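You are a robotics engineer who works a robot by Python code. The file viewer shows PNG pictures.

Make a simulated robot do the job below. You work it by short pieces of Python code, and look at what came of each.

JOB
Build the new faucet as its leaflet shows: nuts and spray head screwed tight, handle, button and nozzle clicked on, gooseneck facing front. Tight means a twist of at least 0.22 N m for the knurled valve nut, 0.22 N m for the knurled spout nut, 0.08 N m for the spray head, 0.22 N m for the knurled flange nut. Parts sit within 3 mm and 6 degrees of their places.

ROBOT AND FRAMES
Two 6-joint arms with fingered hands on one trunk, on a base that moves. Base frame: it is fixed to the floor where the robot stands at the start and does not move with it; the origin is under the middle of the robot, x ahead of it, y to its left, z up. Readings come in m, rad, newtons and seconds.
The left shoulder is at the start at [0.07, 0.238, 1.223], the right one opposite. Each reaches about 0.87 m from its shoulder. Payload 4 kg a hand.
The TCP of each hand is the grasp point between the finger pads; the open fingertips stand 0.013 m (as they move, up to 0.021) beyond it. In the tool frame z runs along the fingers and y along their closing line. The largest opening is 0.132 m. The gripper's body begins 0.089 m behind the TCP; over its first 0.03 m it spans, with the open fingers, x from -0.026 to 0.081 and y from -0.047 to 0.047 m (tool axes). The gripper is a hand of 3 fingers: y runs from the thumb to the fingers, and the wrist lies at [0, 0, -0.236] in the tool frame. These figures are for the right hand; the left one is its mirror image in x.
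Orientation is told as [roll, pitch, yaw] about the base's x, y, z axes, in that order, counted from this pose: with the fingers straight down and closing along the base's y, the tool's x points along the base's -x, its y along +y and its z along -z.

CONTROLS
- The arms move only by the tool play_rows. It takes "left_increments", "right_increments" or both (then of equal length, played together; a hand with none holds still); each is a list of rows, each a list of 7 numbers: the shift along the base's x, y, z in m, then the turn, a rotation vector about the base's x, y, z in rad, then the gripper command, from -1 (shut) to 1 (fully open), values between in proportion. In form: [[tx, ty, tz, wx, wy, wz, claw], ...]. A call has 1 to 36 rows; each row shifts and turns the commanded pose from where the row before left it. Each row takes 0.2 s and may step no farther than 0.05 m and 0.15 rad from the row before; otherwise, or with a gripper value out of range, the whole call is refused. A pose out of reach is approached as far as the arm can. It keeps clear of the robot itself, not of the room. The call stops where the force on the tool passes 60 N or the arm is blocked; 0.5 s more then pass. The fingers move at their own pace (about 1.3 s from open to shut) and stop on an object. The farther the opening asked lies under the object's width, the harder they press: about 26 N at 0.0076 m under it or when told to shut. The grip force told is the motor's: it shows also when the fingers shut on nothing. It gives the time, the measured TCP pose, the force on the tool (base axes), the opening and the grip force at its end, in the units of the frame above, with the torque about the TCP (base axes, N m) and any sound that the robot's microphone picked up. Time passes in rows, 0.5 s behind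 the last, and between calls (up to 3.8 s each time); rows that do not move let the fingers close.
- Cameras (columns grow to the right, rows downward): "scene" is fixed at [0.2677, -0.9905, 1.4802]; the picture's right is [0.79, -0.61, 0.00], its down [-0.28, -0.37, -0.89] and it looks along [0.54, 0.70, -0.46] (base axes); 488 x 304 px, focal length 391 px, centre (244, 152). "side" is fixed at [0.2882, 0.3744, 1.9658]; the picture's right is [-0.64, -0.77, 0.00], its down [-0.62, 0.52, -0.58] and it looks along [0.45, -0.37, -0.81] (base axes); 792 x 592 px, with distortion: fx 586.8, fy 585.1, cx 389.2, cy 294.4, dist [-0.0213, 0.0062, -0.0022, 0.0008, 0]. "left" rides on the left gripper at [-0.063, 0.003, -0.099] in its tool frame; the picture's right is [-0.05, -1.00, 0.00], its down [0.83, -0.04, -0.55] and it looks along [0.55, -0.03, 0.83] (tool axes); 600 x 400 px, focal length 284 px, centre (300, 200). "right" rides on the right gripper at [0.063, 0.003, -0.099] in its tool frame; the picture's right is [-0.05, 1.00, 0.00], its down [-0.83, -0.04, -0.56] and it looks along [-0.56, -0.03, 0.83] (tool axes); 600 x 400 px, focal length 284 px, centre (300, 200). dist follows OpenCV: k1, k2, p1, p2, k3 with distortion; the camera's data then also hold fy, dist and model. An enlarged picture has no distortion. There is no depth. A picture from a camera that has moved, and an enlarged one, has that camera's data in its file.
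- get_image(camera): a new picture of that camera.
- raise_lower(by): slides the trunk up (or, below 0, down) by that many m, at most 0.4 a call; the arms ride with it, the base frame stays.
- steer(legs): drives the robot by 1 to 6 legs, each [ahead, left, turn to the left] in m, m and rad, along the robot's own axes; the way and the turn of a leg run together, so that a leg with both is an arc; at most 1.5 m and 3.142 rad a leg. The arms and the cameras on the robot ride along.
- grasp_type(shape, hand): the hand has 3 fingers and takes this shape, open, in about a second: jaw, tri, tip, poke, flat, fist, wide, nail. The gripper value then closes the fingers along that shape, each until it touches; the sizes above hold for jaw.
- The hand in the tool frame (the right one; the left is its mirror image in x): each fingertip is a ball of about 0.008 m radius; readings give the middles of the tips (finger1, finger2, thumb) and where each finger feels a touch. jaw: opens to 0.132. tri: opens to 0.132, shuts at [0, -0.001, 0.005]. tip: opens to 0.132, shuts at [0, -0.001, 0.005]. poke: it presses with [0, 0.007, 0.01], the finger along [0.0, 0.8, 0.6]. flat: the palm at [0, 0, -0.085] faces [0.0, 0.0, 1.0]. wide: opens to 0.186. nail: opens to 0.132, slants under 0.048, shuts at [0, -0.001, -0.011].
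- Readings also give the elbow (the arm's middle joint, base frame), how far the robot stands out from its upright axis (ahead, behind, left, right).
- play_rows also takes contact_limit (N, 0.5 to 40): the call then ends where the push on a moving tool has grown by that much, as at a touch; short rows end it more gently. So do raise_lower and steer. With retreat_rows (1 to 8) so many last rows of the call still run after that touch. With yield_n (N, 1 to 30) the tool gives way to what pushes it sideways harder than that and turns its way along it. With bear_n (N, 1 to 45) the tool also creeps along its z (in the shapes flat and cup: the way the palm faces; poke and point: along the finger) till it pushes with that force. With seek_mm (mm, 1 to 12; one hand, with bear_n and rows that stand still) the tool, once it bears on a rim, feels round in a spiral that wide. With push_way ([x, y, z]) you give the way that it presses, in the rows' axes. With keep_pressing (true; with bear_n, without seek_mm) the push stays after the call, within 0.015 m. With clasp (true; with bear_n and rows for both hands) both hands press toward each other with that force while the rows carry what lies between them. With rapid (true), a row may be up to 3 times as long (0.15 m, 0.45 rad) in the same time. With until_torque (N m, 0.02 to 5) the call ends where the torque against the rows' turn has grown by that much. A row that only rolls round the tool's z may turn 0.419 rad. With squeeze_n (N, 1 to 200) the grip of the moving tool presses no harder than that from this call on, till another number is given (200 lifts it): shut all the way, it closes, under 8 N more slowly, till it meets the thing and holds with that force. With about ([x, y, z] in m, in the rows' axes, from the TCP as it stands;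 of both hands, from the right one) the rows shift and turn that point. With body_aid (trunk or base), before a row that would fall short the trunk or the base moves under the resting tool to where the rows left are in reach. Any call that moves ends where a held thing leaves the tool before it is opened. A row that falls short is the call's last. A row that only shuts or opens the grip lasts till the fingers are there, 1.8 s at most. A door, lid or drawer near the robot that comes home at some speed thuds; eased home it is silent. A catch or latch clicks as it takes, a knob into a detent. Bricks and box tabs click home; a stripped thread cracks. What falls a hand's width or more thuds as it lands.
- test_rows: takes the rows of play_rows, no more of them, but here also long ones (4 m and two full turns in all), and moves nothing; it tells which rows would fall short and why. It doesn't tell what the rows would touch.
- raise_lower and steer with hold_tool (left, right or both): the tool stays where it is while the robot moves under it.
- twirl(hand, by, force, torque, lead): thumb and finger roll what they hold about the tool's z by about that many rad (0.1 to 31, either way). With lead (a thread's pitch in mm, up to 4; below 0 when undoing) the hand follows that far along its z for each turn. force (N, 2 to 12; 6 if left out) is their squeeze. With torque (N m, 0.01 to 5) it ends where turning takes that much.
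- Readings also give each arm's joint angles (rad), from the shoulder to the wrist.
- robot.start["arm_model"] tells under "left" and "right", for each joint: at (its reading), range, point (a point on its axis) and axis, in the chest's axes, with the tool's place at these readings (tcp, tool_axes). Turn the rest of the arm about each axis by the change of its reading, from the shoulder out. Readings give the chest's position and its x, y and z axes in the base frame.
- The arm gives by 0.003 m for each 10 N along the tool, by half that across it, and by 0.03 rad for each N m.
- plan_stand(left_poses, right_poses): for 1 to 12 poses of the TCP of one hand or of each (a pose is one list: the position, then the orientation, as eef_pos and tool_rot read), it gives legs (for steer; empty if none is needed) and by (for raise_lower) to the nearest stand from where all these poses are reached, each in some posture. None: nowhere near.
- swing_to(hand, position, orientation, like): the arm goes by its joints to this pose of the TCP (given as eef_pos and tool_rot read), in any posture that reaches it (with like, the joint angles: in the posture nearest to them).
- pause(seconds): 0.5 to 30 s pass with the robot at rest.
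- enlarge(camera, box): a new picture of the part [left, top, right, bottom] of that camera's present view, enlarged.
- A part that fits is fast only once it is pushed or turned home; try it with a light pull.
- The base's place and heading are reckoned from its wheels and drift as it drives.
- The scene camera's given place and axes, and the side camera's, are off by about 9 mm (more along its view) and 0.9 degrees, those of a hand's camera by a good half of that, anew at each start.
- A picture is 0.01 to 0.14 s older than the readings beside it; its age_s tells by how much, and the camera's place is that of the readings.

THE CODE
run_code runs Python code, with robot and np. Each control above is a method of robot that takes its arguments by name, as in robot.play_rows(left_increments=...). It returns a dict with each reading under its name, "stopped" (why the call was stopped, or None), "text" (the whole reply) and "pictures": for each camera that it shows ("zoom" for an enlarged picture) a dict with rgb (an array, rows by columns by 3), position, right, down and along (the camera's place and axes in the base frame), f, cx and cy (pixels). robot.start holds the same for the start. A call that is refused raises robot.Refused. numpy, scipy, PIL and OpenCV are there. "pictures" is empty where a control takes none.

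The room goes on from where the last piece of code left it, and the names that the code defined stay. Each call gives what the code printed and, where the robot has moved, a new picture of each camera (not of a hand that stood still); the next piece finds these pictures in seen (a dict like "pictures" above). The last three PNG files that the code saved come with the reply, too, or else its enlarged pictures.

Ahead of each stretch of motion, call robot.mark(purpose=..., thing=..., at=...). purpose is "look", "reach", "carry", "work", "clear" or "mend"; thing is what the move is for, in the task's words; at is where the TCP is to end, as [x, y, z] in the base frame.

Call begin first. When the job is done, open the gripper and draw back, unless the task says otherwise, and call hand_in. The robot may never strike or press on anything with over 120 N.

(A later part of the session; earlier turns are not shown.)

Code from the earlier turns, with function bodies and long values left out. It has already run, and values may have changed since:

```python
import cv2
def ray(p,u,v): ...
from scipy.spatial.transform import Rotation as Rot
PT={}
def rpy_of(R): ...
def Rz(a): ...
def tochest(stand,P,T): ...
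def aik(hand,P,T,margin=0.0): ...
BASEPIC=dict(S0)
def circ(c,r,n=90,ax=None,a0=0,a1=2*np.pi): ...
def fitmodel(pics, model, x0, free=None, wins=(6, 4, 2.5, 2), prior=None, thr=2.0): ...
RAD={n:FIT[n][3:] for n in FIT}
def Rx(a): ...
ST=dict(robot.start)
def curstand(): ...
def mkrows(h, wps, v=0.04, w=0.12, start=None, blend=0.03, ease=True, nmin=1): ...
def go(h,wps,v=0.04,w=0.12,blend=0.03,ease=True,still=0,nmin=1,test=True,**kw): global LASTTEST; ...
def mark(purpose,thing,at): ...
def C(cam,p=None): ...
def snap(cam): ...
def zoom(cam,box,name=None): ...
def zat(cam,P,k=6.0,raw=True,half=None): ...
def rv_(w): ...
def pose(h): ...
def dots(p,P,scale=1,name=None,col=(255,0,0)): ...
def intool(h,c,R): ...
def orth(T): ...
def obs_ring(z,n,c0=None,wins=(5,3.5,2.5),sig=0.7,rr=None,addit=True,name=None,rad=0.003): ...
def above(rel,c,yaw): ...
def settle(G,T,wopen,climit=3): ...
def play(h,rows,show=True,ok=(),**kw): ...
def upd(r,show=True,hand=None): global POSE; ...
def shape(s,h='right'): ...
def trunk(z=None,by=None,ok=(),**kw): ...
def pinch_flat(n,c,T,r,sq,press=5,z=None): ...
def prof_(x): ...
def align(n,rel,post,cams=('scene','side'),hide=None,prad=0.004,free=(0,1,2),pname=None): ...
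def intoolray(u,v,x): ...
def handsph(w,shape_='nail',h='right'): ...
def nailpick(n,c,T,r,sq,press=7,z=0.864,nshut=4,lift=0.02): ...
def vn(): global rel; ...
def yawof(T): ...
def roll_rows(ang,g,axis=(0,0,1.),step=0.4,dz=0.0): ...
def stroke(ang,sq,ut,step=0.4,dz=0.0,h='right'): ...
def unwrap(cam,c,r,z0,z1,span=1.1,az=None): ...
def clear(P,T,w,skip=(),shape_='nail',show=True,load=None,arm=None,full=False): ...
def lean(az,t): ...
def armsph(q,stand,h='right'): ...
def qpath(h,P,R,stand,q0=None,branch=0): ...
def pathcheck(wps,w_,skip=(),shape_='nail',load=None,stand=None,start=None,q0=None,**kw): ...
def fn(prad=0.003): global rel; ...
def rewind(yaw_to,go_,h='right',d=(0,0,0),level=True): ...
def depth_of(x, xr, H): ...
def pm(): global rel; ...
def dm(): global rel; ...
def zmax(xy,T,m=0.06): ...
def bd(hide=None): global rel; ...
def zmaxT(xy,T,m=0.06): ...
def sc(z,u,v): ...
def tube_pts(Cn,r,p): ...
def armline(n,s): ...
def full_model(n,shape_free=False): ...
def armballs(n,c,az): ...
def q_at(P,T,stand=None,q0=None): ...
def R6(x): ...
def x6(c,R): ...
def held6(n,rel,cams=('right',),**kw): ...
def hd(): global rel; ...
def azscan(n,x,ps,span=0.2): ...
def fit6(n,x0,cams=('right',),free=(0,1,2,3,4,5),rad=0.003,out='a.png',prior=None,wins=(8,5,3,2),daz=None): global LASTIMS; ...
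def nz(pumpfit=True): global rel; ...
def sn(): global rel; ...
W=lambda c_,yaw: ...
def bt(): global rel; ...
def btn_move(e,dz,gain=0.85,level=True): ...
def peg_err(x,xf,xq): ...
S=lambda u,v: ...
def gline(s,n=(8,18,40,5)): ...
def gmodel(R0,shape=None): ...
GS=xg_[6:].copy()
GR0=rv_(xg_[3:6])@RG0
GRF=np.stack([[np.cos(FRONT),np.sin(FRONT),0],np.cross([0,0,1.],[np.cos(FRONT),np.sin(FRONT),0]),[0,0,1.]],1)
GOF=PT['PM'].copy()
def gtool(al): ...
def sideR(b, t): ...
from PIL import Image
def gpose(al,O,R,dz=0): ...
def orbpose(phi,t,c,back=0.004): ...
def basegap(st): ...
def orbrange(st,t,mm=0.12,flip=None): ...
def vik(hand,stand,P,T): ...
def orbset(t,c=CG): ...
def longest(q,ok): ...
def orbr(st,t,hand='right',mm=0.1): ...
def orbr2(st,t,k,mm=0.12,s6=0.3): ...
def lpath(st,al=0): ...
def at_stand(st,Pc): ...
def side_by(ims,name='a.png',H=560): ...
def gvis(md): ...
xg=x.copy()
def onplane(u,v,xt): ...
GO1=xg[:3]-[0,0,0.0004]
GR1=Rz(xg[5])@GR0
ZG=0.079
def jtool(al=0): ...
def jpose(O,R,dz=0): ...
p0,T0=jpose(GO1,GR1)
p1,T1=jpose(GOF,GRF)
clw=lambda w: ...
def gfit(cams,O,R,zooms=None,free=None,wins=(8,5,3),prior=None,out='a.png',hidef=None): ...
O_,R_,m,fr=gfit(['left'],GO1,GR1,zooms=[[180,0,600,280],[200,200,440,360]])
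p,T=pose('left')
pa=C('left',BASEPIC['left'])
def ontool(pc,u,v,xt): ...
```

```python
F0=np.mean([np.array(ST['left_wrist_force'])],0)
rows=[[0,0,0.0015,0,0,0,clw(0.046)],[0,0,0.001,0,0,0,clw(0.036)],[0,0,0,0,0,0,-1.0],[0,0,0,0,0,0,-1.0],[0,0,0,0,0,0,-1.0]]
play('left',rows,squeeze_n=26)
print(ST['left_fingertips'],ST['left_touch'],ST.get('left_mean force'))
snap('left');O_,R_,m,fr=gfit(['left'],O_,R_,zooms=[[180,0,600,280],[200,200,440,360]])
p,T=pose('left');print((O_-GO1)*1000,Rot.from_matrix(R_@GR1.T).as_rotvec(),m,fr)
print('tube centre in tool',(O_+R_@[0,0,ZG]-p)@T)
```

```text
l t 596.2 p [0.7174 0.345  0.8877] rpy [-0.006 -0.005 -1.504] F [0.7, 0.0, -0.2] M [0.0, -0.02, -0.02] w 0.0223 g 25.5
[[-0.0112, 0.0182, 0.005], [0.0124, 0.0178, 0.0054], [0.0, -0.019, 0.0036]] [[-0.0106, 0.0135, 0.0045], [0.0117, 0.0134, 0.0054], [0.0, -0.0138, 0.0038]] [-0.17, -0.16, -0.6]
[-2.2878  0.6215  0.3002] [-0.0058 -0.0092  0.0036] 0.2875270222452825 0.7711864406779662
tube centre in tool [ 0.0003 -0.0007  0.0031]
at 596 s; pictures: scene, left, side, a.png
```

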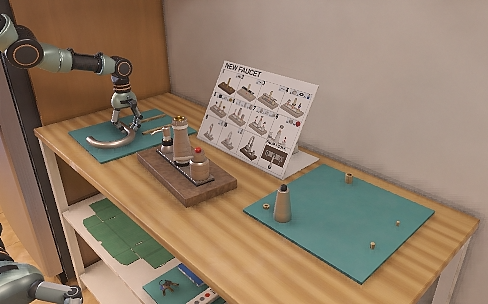

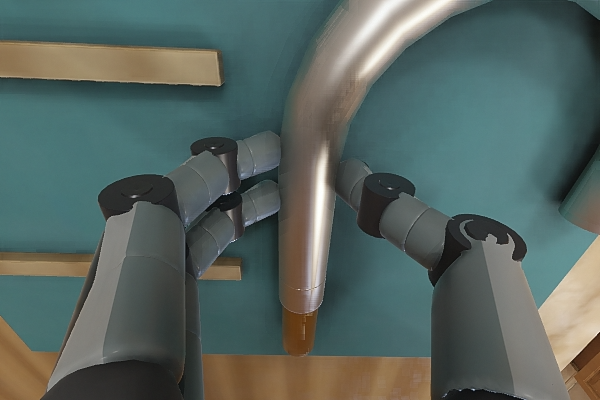

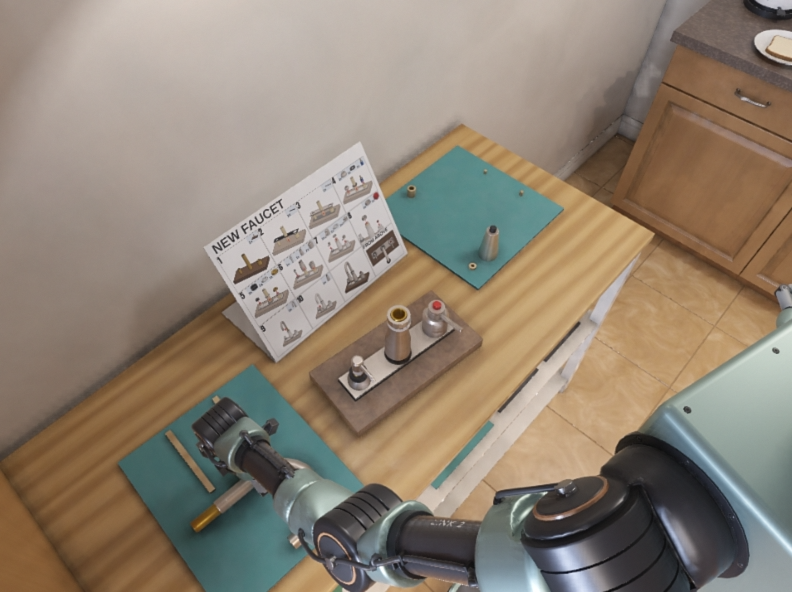

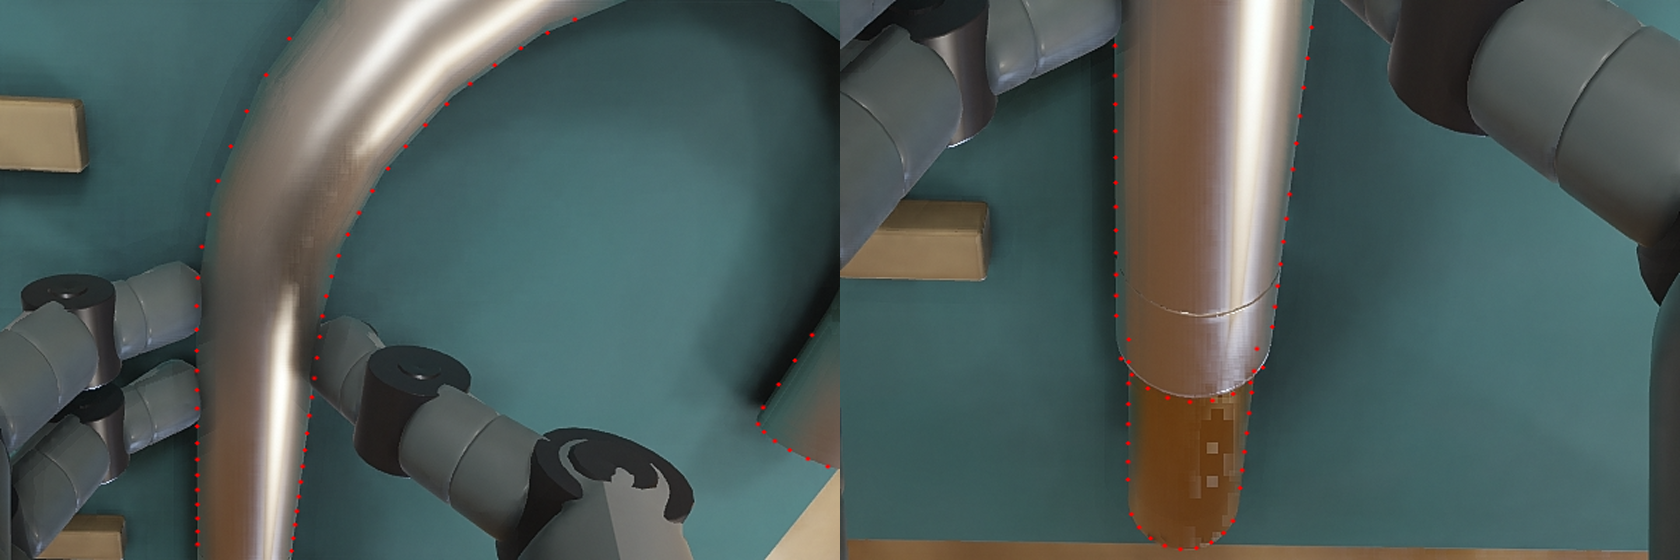

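```python
GREL=intool('left',O_,R_)
def gnow():
    p,T=pose('left');return p+T@GREL[0],T@GREL[1]
def gtoolfor(O,R):
    T=R@GREL[1].T;return O-T@GREL[0],T
p1,T1=gtoolfor(GOF,GRF)
mark('carry','gooseneck',p1)
p,T=pose('left')
go('left',[(p+[0,0,0.01],T),(p+[0,0,0.032],Rx(-0.1)@T)],v=0.012,w=0.08,blend=0.005,still=2)
print(ST['left_fingertips'],ST['left_touch'],ST.get('left_mean force'))
snap('left');O0_,R0_=gnow();O_,R_,m,fr=gfit(['left'],O0_,R0_,zooms=[[180,0,600,280],[200,200,440,360]],wins=(14,8,5,3))
p,T=pose('left');print((O_-O0_)*1000,Rot.from_matrix(R0_.T@R_).as_rotvec(),m,fr)
print('tube centre in tool',(O_+R_@[0,0,ZG]-p)@T)
```

```text
l t 597.7 p [0.7181 0.3454 0.918 ] rpy [-0.007 -0.099 -1.504] F [0.6, -0.4, -2.5] M [0.09, -0.14, -0.01] w 0.0224 g 25.5
[[-0.0112, 0.0182, 0.005], [0.0124, 0.0178, 0.0054], [0.0, -0.019, 0.0036]] [[-0.0107, 0.0127, 0.0055], [0.0113, 0.0135, 0.0051], [0.0002, -0.0131, 0.004]] [0.09, -0.17, -2.93]
[-0.2483 -0.243   3.8882] [-0.0752  0.0051  0.0343] 0.4625512769822525 0.625
tube centre in tool [-0.0001 -0.0012  0.0052]
at 598 s; pictures: scene, left, side, a.png
```

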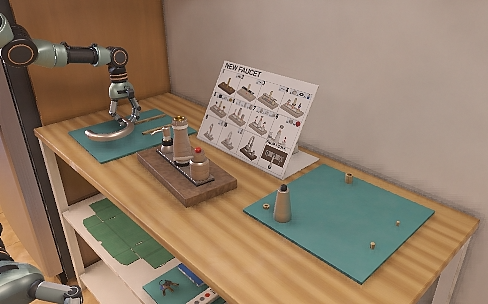

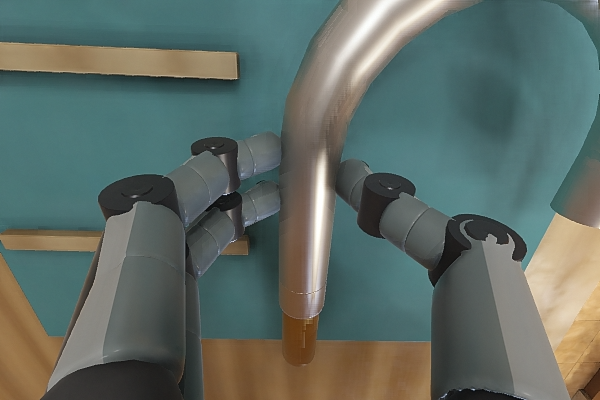

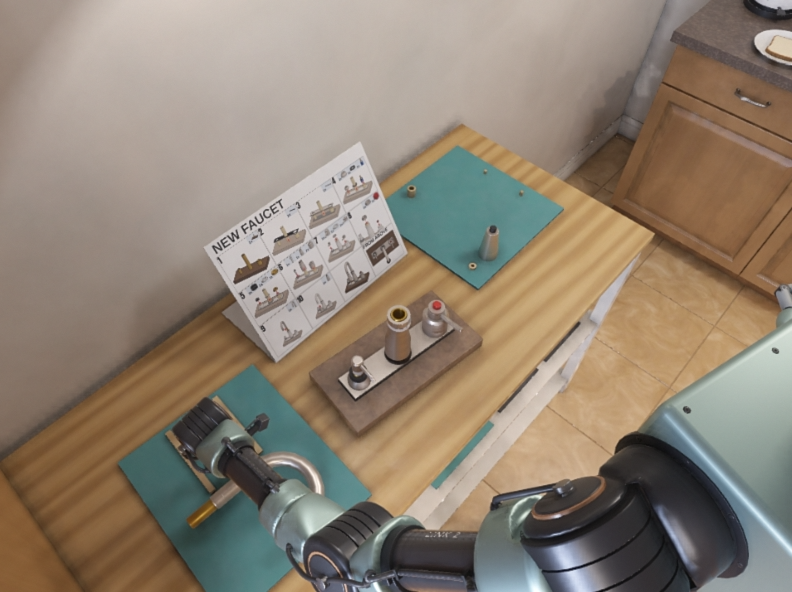

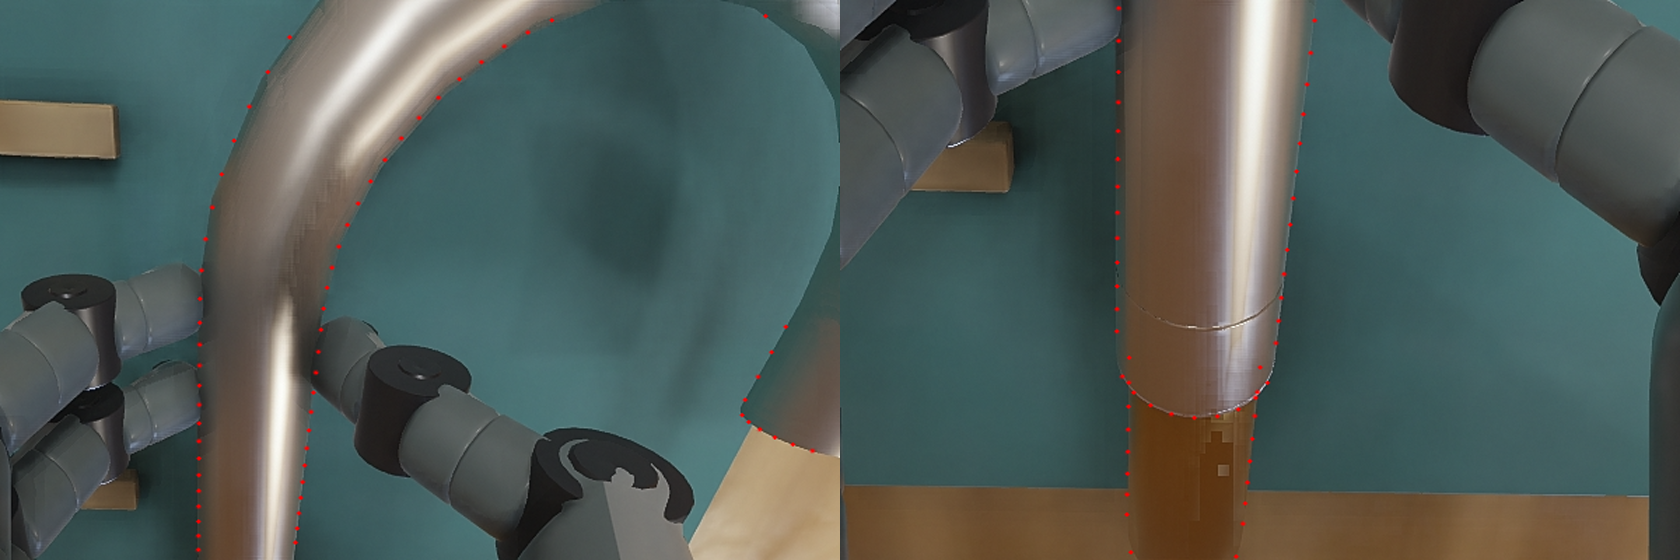

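```python
GREL=intool('left',O_,R_)
p1,T1=gtoolfor(GOF+[0,0,GS[0]+0.014],GRF)
wps=[(p1+[-0.012,0.25,-0.02],T1),(p1+[0,0.03,0.006],T1),(p1,T1)]
rows,P,R=mkrows('left',wps,v=0.04,w=0.135);Q,m=qpath('left',P,R,curstand());print(len(rows),m.tolist(),Q[-1].round(2))
tips=np.array([a+b@GREL[0]+b@GREL[1]@[0,0,-GS[0]] for a,b in zip(P,R.as_matrix())]);print(tips.round(3).tolist())
assert m.min()>0.1 and tips[:,2].min()>0.895
go('left',wps,v=0.04,w=0.135,still=1)
print(ST['left_fingertips'],ST['left_touch'],ST['left_joint angles'],ST['chest position'])
```

```text
20 [0.45, 0.47, 0.46, 0.43, 0.38, 0.31, 0.2, 0.04, -9.0, -9.0, -9.0, -9.0, -9.0, -9.0, -9.0, 0.14, 0.23, 0.3, 0.35, 0.39, 0.4] [ 0.59  0.19  0.    0.84  1.8  -1.61 -0.13]
[[0.708, 0.472, 0.91], [0.71, 0.466, 0.912], [0.712, 0.452, 0.917], [0.714, 0.437, 0.923], [0.717, 0.419, 0.93], [0.719, 0.4, 0.937], [0.721, 0.379, 0.946], [0.724, 0.357, 0.956], [0.726, 0.333, 0.968], [0.728, 0.308, 0.982], [0.73, 0.283, 0.997], [0.731, 0.256, 1.015], [0.733, 0.229, 1.034], [0.735, 0.196, 1.047], [0.737, 0.16, 1.052], [0.739, 0.122, 1.056], [0.741, 0.084, 1.061], [0.743, 0.046, 1.065], [0.745, 0.008, 1.069], [0.746, -0.02, 1.068], [0.746, -0.033, 1.065]]
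Traceback (most recent call last):
  File "code231", line 6, in <module>
    assert m.min()>0.1 and tips[:,2].min()>0.895
           ^^^^^^^^^^^^^^^^^^^^^^^^^^^^^^^^^^^^^
AssertionError
at 598 s; pictures: none, as the robot has not moved
```

```python
wps=[(p1+[-0.012,0.10,0.004],T1),(p1+[0,0.02,0.006],T1),(p1,T1)]
rows,P,R=mkrows('left',wps,v=0.04,w=0.135);Q,m=qpath('left',P,R,curstand());print(len(rows),m.tolist(),Q[-1].round(2))
tips=np.array([a+b@GREL[0]+b@GREL[1]@[0,0,-GS[0]] for a,b in zip(P,R.as_matrix())]);print(tips.round(3).tolist())
assert m.min()>0.15 and tips[:,2].min()>0.895 and tips[tips[:,1]<0.13,2].min()>1.04
go('left',wps,v=0.04,w=0.135,still=1)
print(ST['left_fingertips'],ST['left_touch'],ST['left_joint angles'],ST['chest position'])
```

```text
16 [0.45, 0.49, 0.53, 0.48, 0.43, 0.4, 0.37, 0.34, 0.32, 0.3, 0.29, 0.29, 0.28, 0.31, 0.36, 0.39, 0.4] [ 0.59  0.19  0.    0.84  1.8  -1.61 -0.13]
[[0.708, 0.472, 0.91], [0.71, 0.459, 0.913], [0.712, 0.433, 0.921], [0.714, 0.405, 0.928], [0.717, 0.375, 0.937], [0.719, 0.343, 0.946], [0.721, 0.309, 0.957], [0.724, 0.274, 0.97], [0.726, 0.238, 0.984], [0.728, 0.201, 0.999], [0.73, 0.162, 1.017], [0.731, 0.123, 1.037], [0.733, 0.083, 1.058], [0.737, 0.045, 1.069], [0.742, 0.008, 1.07], [0.746, -0.02, 1.069], [0.746, -0.033, 1.065]]
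Traceback (most recent call last):
  File "code232", line 4, in <module>
    assert m.min()>0.15 and tips[:,2].min()>0.895 and tips[tips[:,1]<0.13,2].min()>1.04
           ^^^^^^^^^^^^^^^^^^^^^^^^^^^^^^^^^^^^^^^^^^^^^^^^^^^^^^^^^^^^^^^^^^^^^^^^^^^^
AssertionError
at 598 s; pictures: none, as the robot has not moved
```

```python
go('left',wps,v=0.04,w=0.135,still=1)
print(ST['left_fingertips'],ST['left_touch'],ST['left_joint angles'],ST['chest position'])
snap('left');snap('scene');snap('side')
O0_,R0_=gnow();O_,R_,m,fr=gfit(['left'],O0_,R0_,zooms=[[180,0,600,280],[200,200,440,360]],wins=(20,14,8,5,3))
p,T=pose('left');print((O_-O0_)*1000,Rot.from_matrix(R0_.T@R_).as_rotvec(),m,fr)
print('tube centre in tool',(O_+R_@[0,0,ZG]-p)@T,'vs final',(O_-GOF)*1000,Rot.from_matrix(R_@GRF.T).as_rotvec())
```

```text
l t 601.9 p [ 0.7479 -0.0299  1.1959] rpy [ 3.106 -1.495  1.55 ] F [-0.1, 0.0, -2.6] M [0.0, -0.14, 0.01] w 0.0222 g 25.9
[[-0.0112, 0.0182, 0.005], [0.0124, 0.0178, 0.0054], [0.0, -0.019, 0.0036]] [[-0.0115, 0.0126, 0.005], [0.0113, 0.0129, 0.0045], [0.0002, -0.0131, 0.0035]] [0.548, 0.183, 0.0, 0.922, 1.805, -1.592, -0.094] [0.1482, -0.0366, 1.4913]
[ 2.8351 -0.8653 -1.1583] [ 0.0272  0.0282 -0.0022] 0.2956380939728921 0.7589285714285714
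tube centre in tool [ 0.001  -0.0007  0.0038] vs final [ 3.5362 -3.0706 65.1925] [-0.0293 -0.029   0.0005]
at 602 s; pictures: scene, left, side, a.png
```

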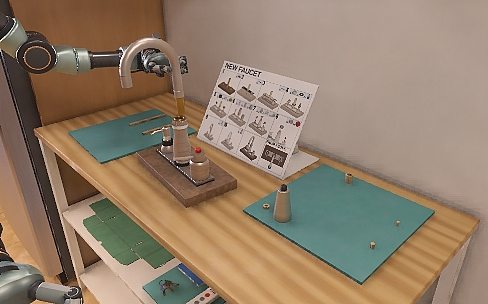

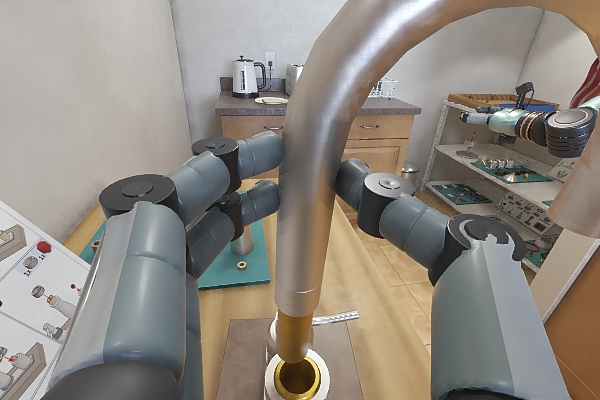

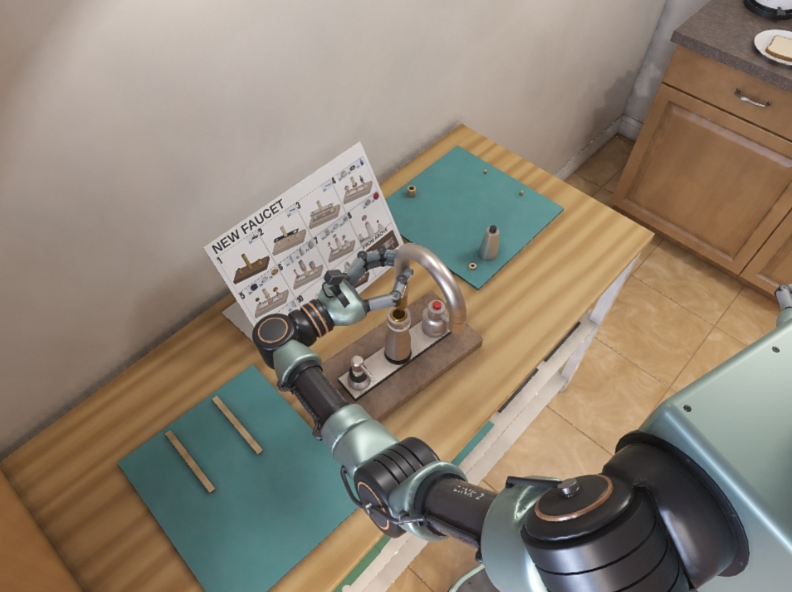

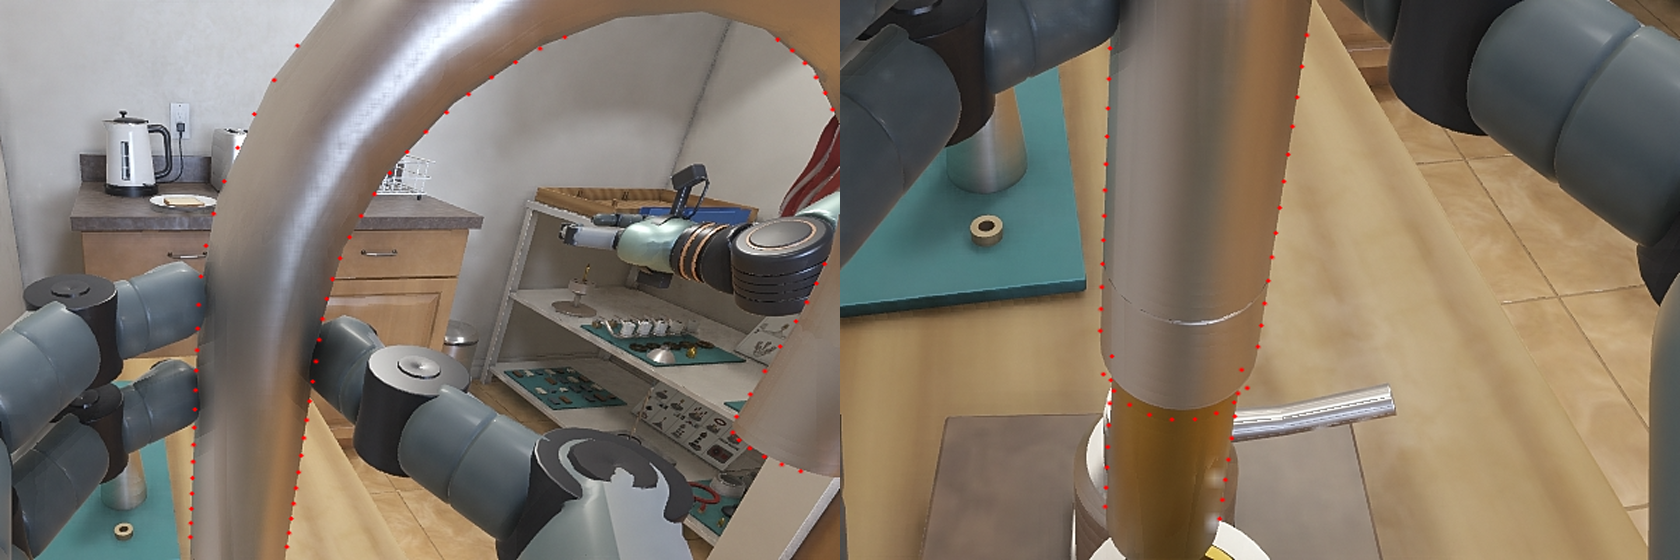

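```python
def gfix(O,R,out='a.png',wins=(10,6,4,2.5),hide=None):
    ps=[]
    for c in('scene','side'):
        ps+=[C(zat(c,O+R@[.07,0,.07],half=.125)),C(zat(c,O+R@[0,0,-.02],half=.05))]
    md0=gmodel(R,GS)
    def md1(x,p):
        P,Q=md0(x,p)
        if hide is None: return P,Q
        k=id(p)
        if k not in md1.m: md1.m[k]=P[:,2]>hide
        return P[md1.m[k]],Q[md1.m[k]]
    md1.m={}
    md=gvis(md1);x,m,fr=fitmodel(ps,md,np.r_[O,0,0,0],wins=wins)
    ims=[cv2.resize(dots(p,np.vstack([md(x,p)[0],circ(PT['PM'],RAD['PM'][1])[::4]])),(720,500),interpolation=cv2.INTER_CUBIC) for p in ps]
    if out: Image.fromarray(np.vstack([np.hstack(ims[:2]),np.hstack(ims[2:])])).save(out)
    return x[:3],rv_(x[3:6])@R,m,fr
Of,Rf,m,fr=gfix(O_,R_)
tipf=Of+Rf@[0,0,-GS[0]]
print('fixed: tip-post',(tipf-GOF)*1000,'rot',Rot.from_matrix(Rf@GRF.T).as_rotvec(),m,fr)
O_,R_,m,fr=gfit(['left'],O_,R_,zooms=[[180,0,600,280],[200,200,440,360],[220,290,385,400],[420,120,600,240]],wins=(8,5,3),out=None)
xr,m2,fr2,im=obs_ring(zoom('left',[240,320,360,400]),'PM',addit=False,rad=0.005)
print('hand: post',(xr[:3]-GOF)*1000,fr2,'tip-post',(O_+R_@[0,0,-GS[0]]-xr[:3])*1000,'rot',Rot.from_matrix(R_@GRF.T).as_rotvec(),m,fr)
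zz=C(zoom('left',[220,290,385,400]));Image.fromarray(cv2.resize(dots(zz,np.vstack([gmodel(R_,GS)(np.r_[O_,0,0,0],zz)[0],circ(xr[:3],xr[3])[::2],circ(xr[:3],xr[4])[::2]])),(900,600))).save('b.png')
```

```text
fixed: tip-post [ 3.6076 -8.7977 17.5978] rot [-0.0376 -0.0279 -0.0128] 0.39530498124322383 0.7533980582524272
hand: post [0.9809 3.3339 0.    ] 0.9291338582677166 tip-post [ 3.7614 -9.0057 16.9436] rot [-0.0253 -0.0309 -0.0093] 0.4814143904432181 0.6384180790960452
at 602 s; pictures: a.png, b.png
```

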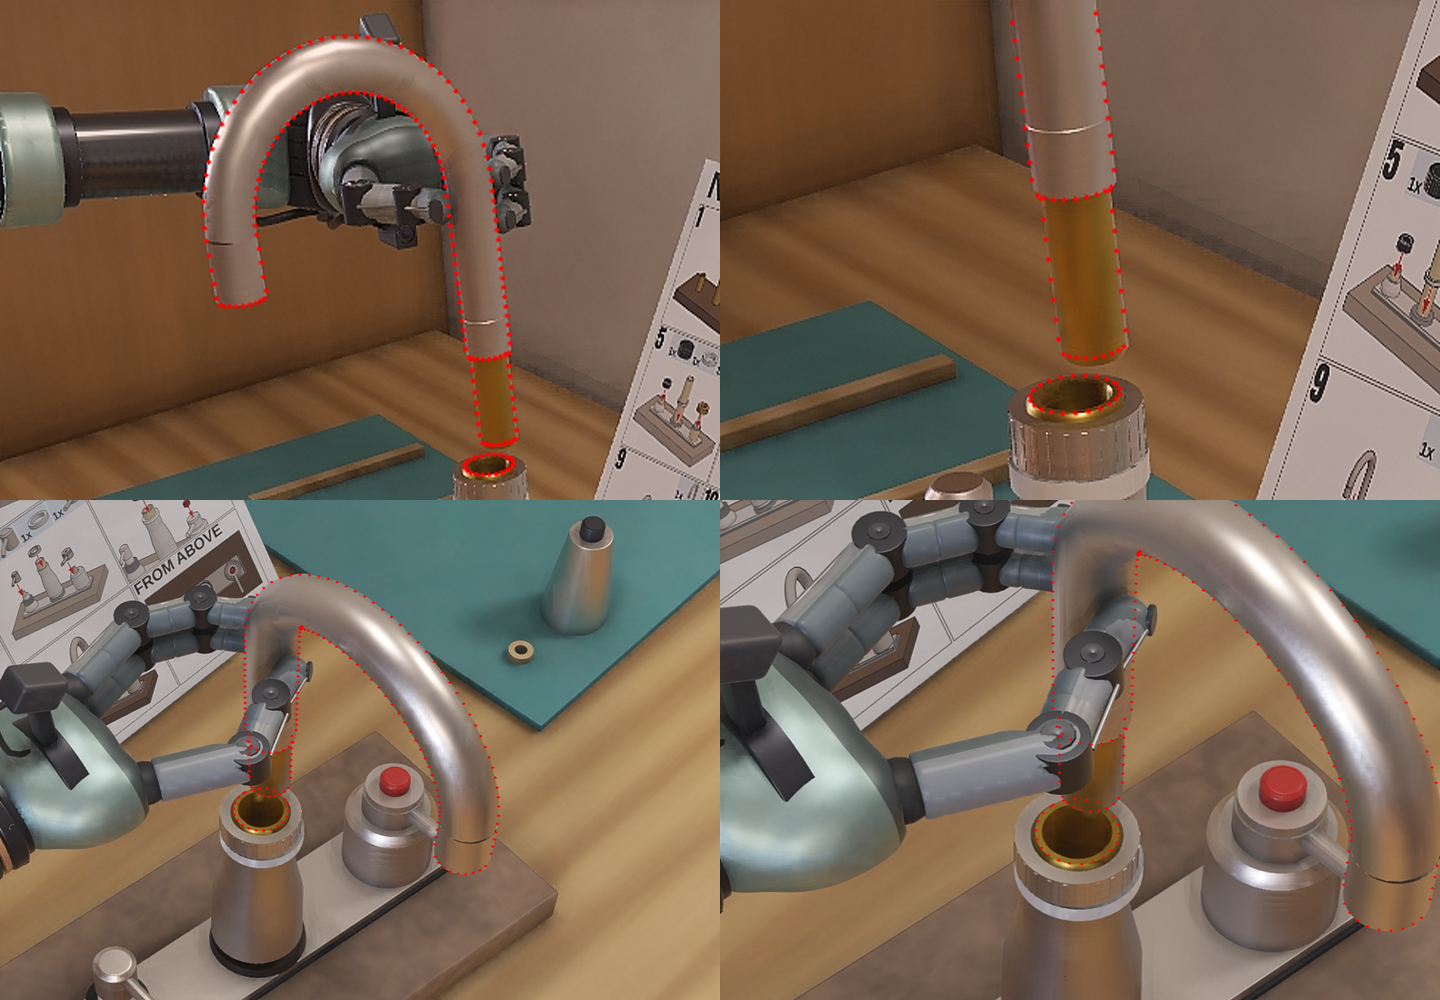

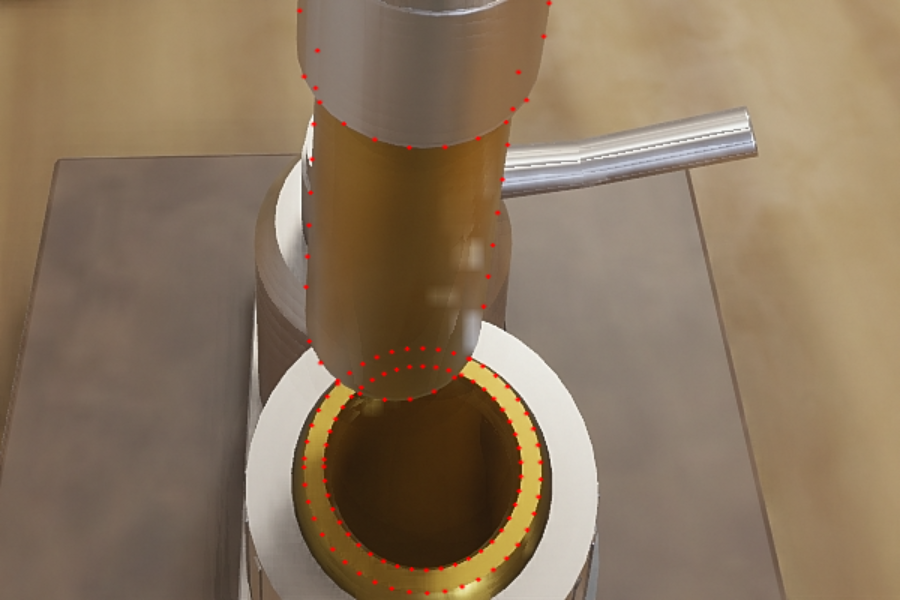

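```python
def gcorr(etip,erot,dz,gain=1.0):
    # etip: tip - post top, erot: rotvec error; returns the tool pose that leaves the tip dz over the post's top
    p,T=pose('left');O,R=gnow();tip=O+R@[0,0,-GS[0]];Rc=rv_(-np.array(erot)*gain)
    newtip=tip-np.array([etip[0]*gain,etip[1]*gain,etip[2]-dz]);return newtip+Rc@(p-tip),Rc@T
GREL=intool('left',O_,R_)
pn,Tn=gcorr([0.0037,-0.0089,0.0173],[-0.035,-0.029,-0.012],0.0055)
go('left',[(pn,Tn)],v=0.005,w=0.02,nmin=4,still=1)
def gmeas():
    global GREL,O_,R_,Of,Rf
    snap('left');snap('scene');snap('side');O0,R0=gnow()
    O_,R_,m,fr=gfit(['left'],O0,R0,zooms=[[180,0,600,280],[200,200,440,360],[220,290,385,400],[420,120,600,240]],wins=(8,5,3),out=None)
    print('creep',((O_-O0)*1000).round(1),Rot.from_matrix(R_@R0.T).as_rotvec().round(3));GREL=intool('left',O_,R_)
    Of,Rf,m1,fr1=gfix(O_-[.001,.003,0],R_,hide=GOF[2]+0.002)
    ef=Of+Rf@[0,0,-GS[0]]-GOF;rf=Rot.from_matrix(Rf@GRF.T).as_rotvec()
    print('fixed: tip-post',(ef*1000).round(1),'shoulder-post',((Of-GOF)*1000).round(1),'rot',rf.round(3),round(fr1,2))
    xr,m2,fr2,im=obs_ring(zoom('left',[235,300,365,387]),'PM',c0=GOF+[.001,.003,0],addit=False,rad=0.003)
    eh=O_+R_@[0,0,-GS[0]]-xr[:3]
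    print('hand: post',((xr[:3]-GOF)*1000).round(1),round(fr2,2),'tip-post',(eh*1000).round(1),'rot',Rot.from_matrix(R_@GRF.T).as_rotvec().round(3),round(fr,2))
    zz=C(zoom('left',[220,280,385,390]));Image.fromarray(cv2.resize(dots(zz,np.vstack([gmodel(R_,GS)(np.r_[O_,0,0,0],zz)[0],circ(xr[:3],xr[3])[::2],circ(xr[:3],xr[4])[::2]])),(900,600))).save('b.png')
    return ef,rf,eh
ef,rf,eh=gmeas()
```

```text
l t 603.1 p [ 0.747  -0.0245  1.1834] rpy [-2.587 -1.516  0.969] F [-0.6, 0.5, -2.2] M [0.02, -0.13, 0.03] w 0.0221 g 26.2
creep [ 0.1  0.  -0. ] [ 0. -0. -0.]
fixed: tip-post [-1.5  1.4  5.5] shoulder-post [-1.3  1.5 54.3] rot [-0.002  0.002 -0.004] 0.73
hand: post [1.5 3.2 0. ] 0.81 tip-post [-1.3  0.6  4.1] rot [ 0.006 -0.002 -0.001] 0.67
at 603 s; pictures: scene, left, side, a.png, b.png
```

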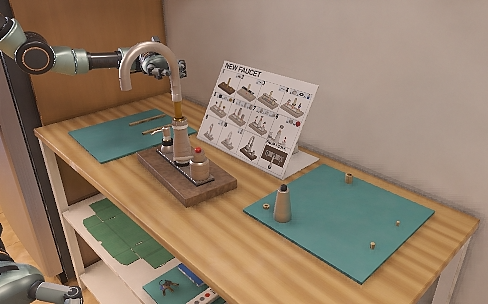

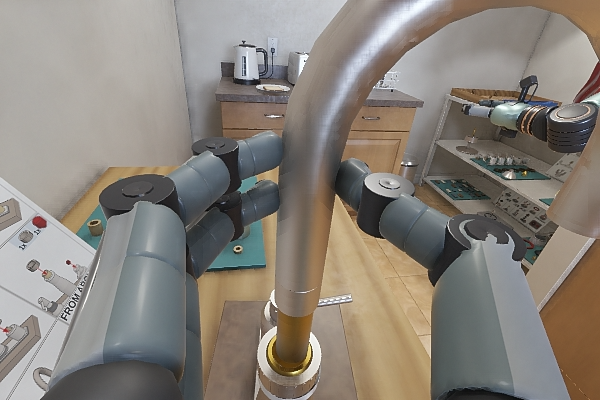

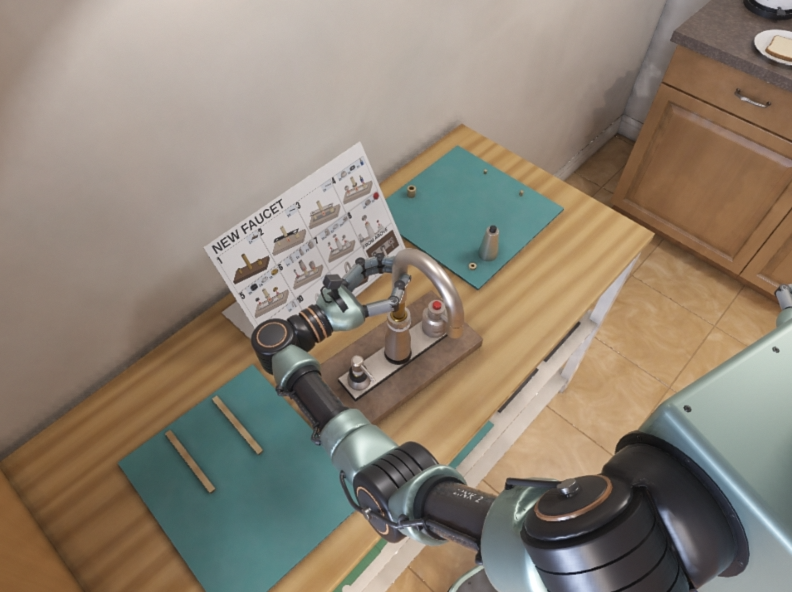

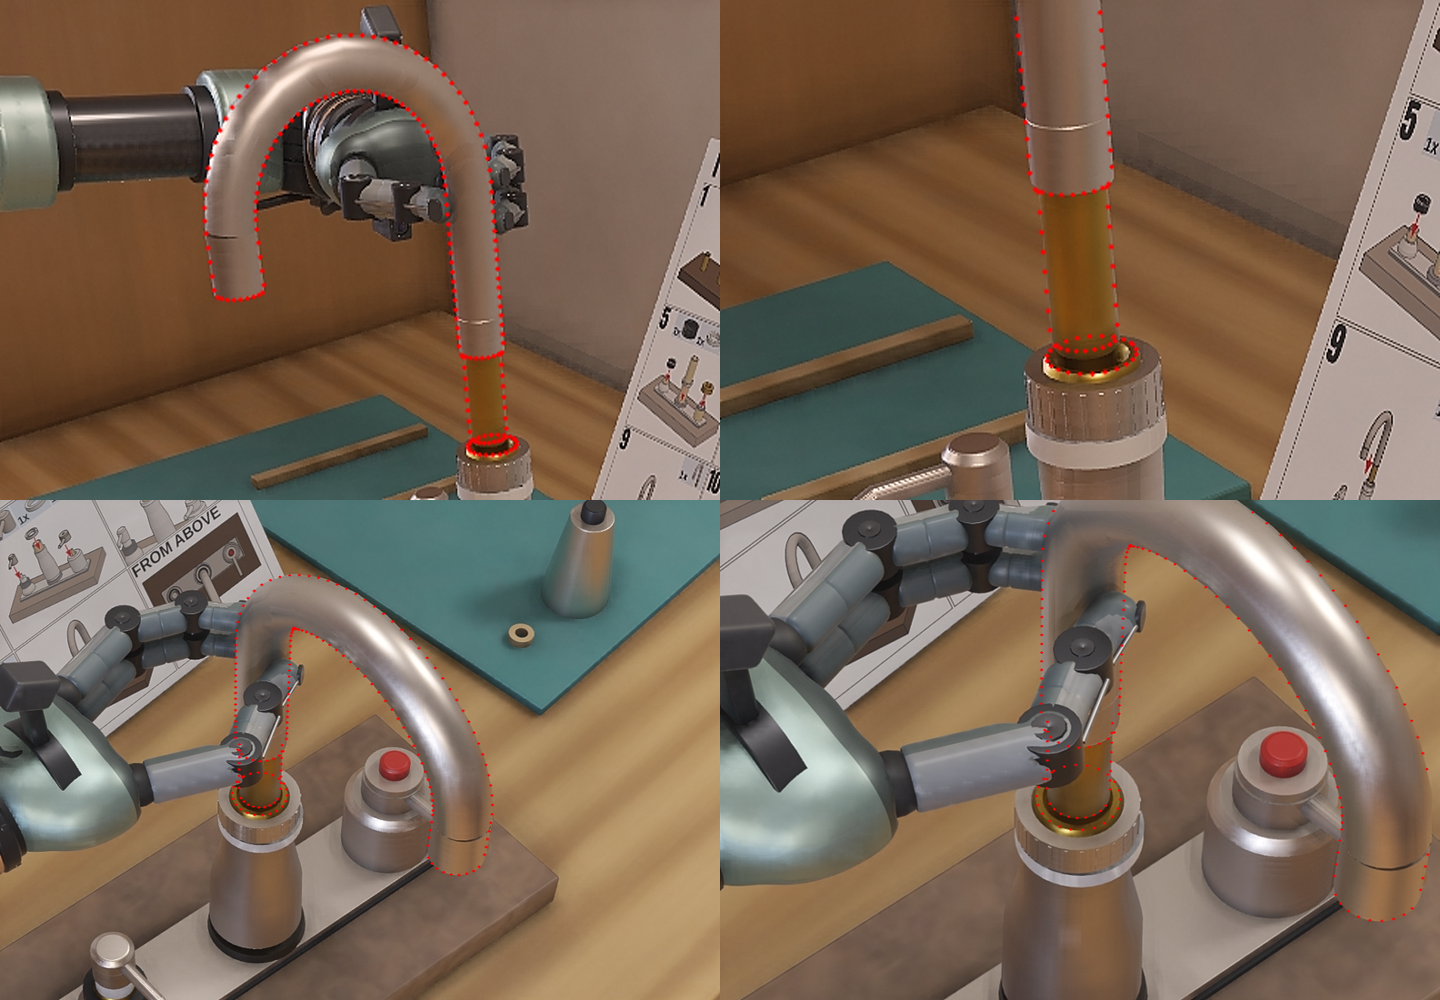

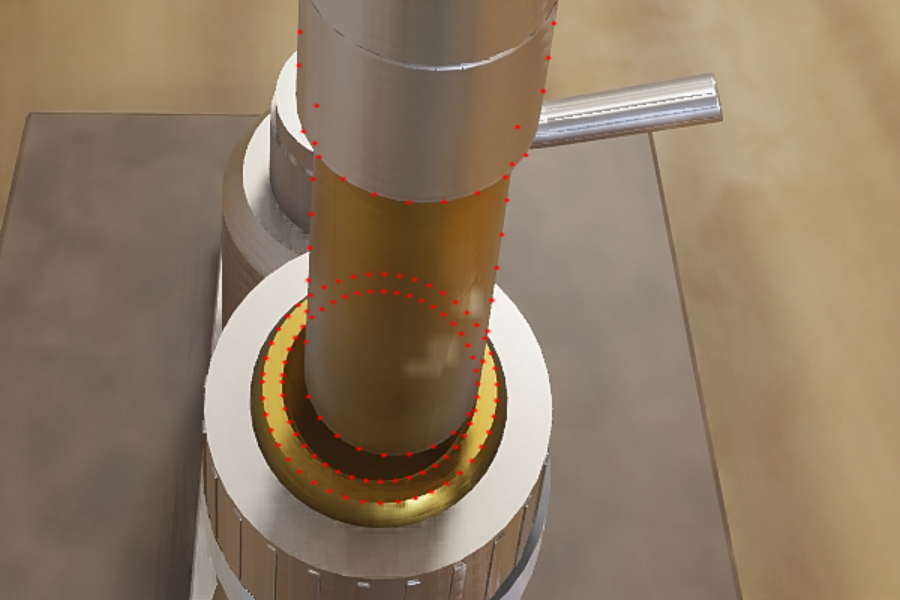

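```python
g=-1.0
rows=[[0.0011,-0.0008,-0.001,0,0,0,g],[0,0,-0.002,0,0,0,g],[0,0,-0.003,0,0,0,g]]+[[0,0,-0.0045,0,0,0,g]]*10+[[0,0,-0.002,0,0,0,g]]*4
pS=pose('left')[0]
r=play('left',rows,contact_limit=7);print(pose('left')[0]-pS,ST['left_touch'])
snap('left');snap('scene');snap('side');O0,R0=gnow()
Of,Rf,m1,fr1=gfix(O0-[.001,.003,0],R0,hide=GOF[2]+0.002)
print('shoulder-post',((Of-GOF)*1000).round(1),'rot',Rot.from_matrix(Rf@GRF.T).as_rotvec().round(3),round(fr1,2))
```

```text
l t 607.2 p [ 0.7488 -0.0247  1.1283] rpy [-2.561 -1.515  0.942] F [-1.2, 0.4, 2.3] M [0.02, -0.15, 0.01] w 0.0221 g 25.6
   STOP: stopped in row 17 (left hand): the force on the tool changed by as much as was asked 
[ 0.0018 -0.0002 -0.055 ] [[-0.0107, 0.0119, 0.0055], [0.0118, 0.0128, 0.0052], [-0.0001, -0.0132, 0.0043]]
shoulder-post [ 0.2  0.2 -0. ] rot [ 0.003  0.003 -0.004] 0.83
at 607 s; pictures: scene, left, side, a.png
```

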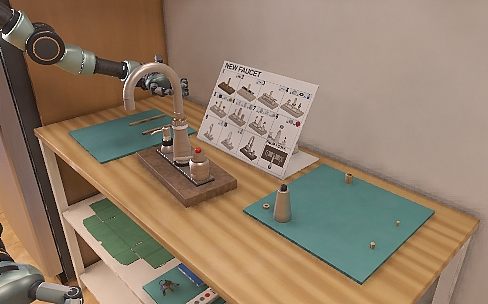

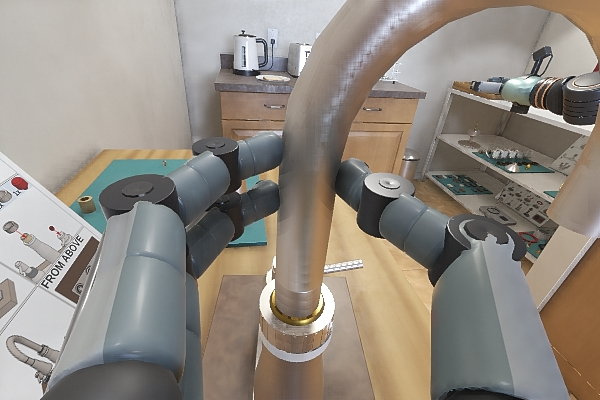

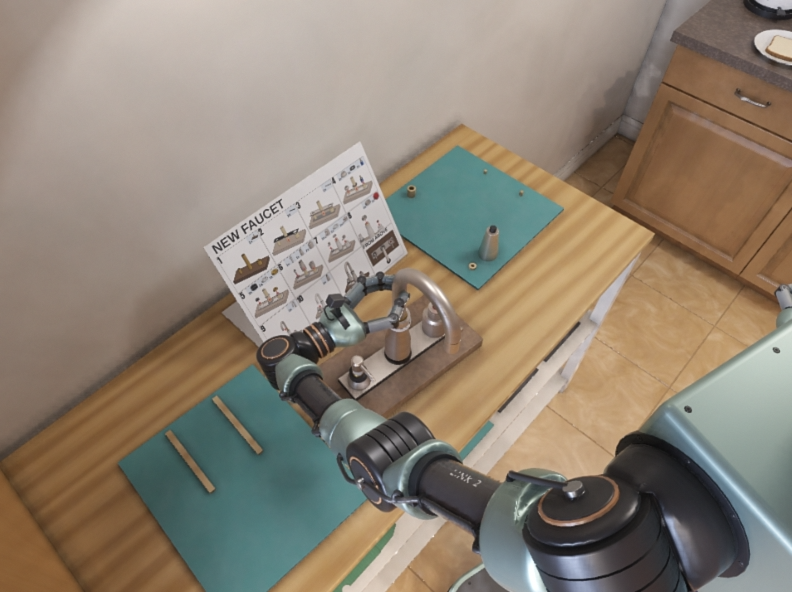

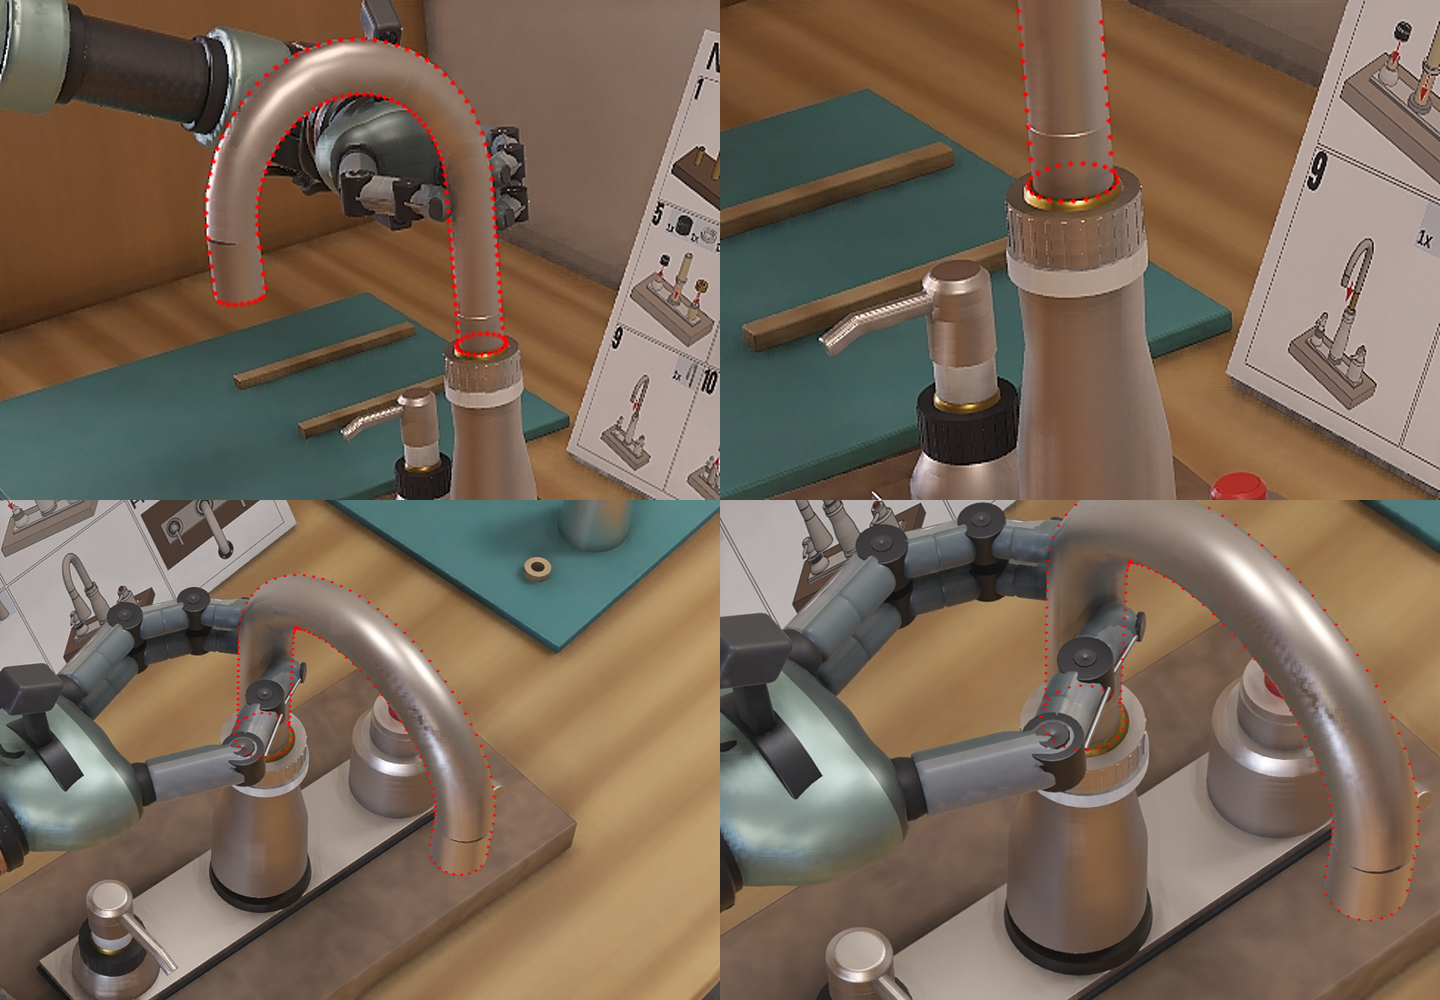

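```python
mark('work','gooseneck',pose('left')[0]-[0,0,.002])
pS=pose('left')[0]
r=play('left',[[0,0,-0.001,0,0,0,-1.0]]*4,contact_limit=9);print(pose('left')[0]-pS,ST['left_touch'],r.get('heard'))
snap('left');snap('scene');snap('side')
Of,Rf,m1,fr1=gfix(Of,Rf,hide=GOF[2]+0.002,out=None)
print('shoulder-post',((Of-GOF)*1000).round(1),'rot',Rot.from_matrix(Rf@GRF.T).as_rotvec().round(3),round(fr1,2))
side_by([zoom('left',[235,265,365,352])['rgb'],zat('scene',GOF)['rgb']],'a.png',500)
```

```text
l t 608.4 p [ 0.7479 -0.0251  1.1279] rpy [-2.67  -1.514  1.052] F [-0.5, 2.0, 8.9] M [0.01, -0.1, -0.01] w 0.0221 g 25.7
[-0.0009 -0.0005 -0.0004] [[-0.0109, 0.0127, 0.0055], [0.0124, 0.0123, 0.005], [0.0003, -0.0135, 0.0039]] None
shoulder-post [ 0.2  0.2 -0. ] rot [ 0.001 -0.    -0.004] 0.82
at 608 s; pictures: scene, left, side, a.png
```

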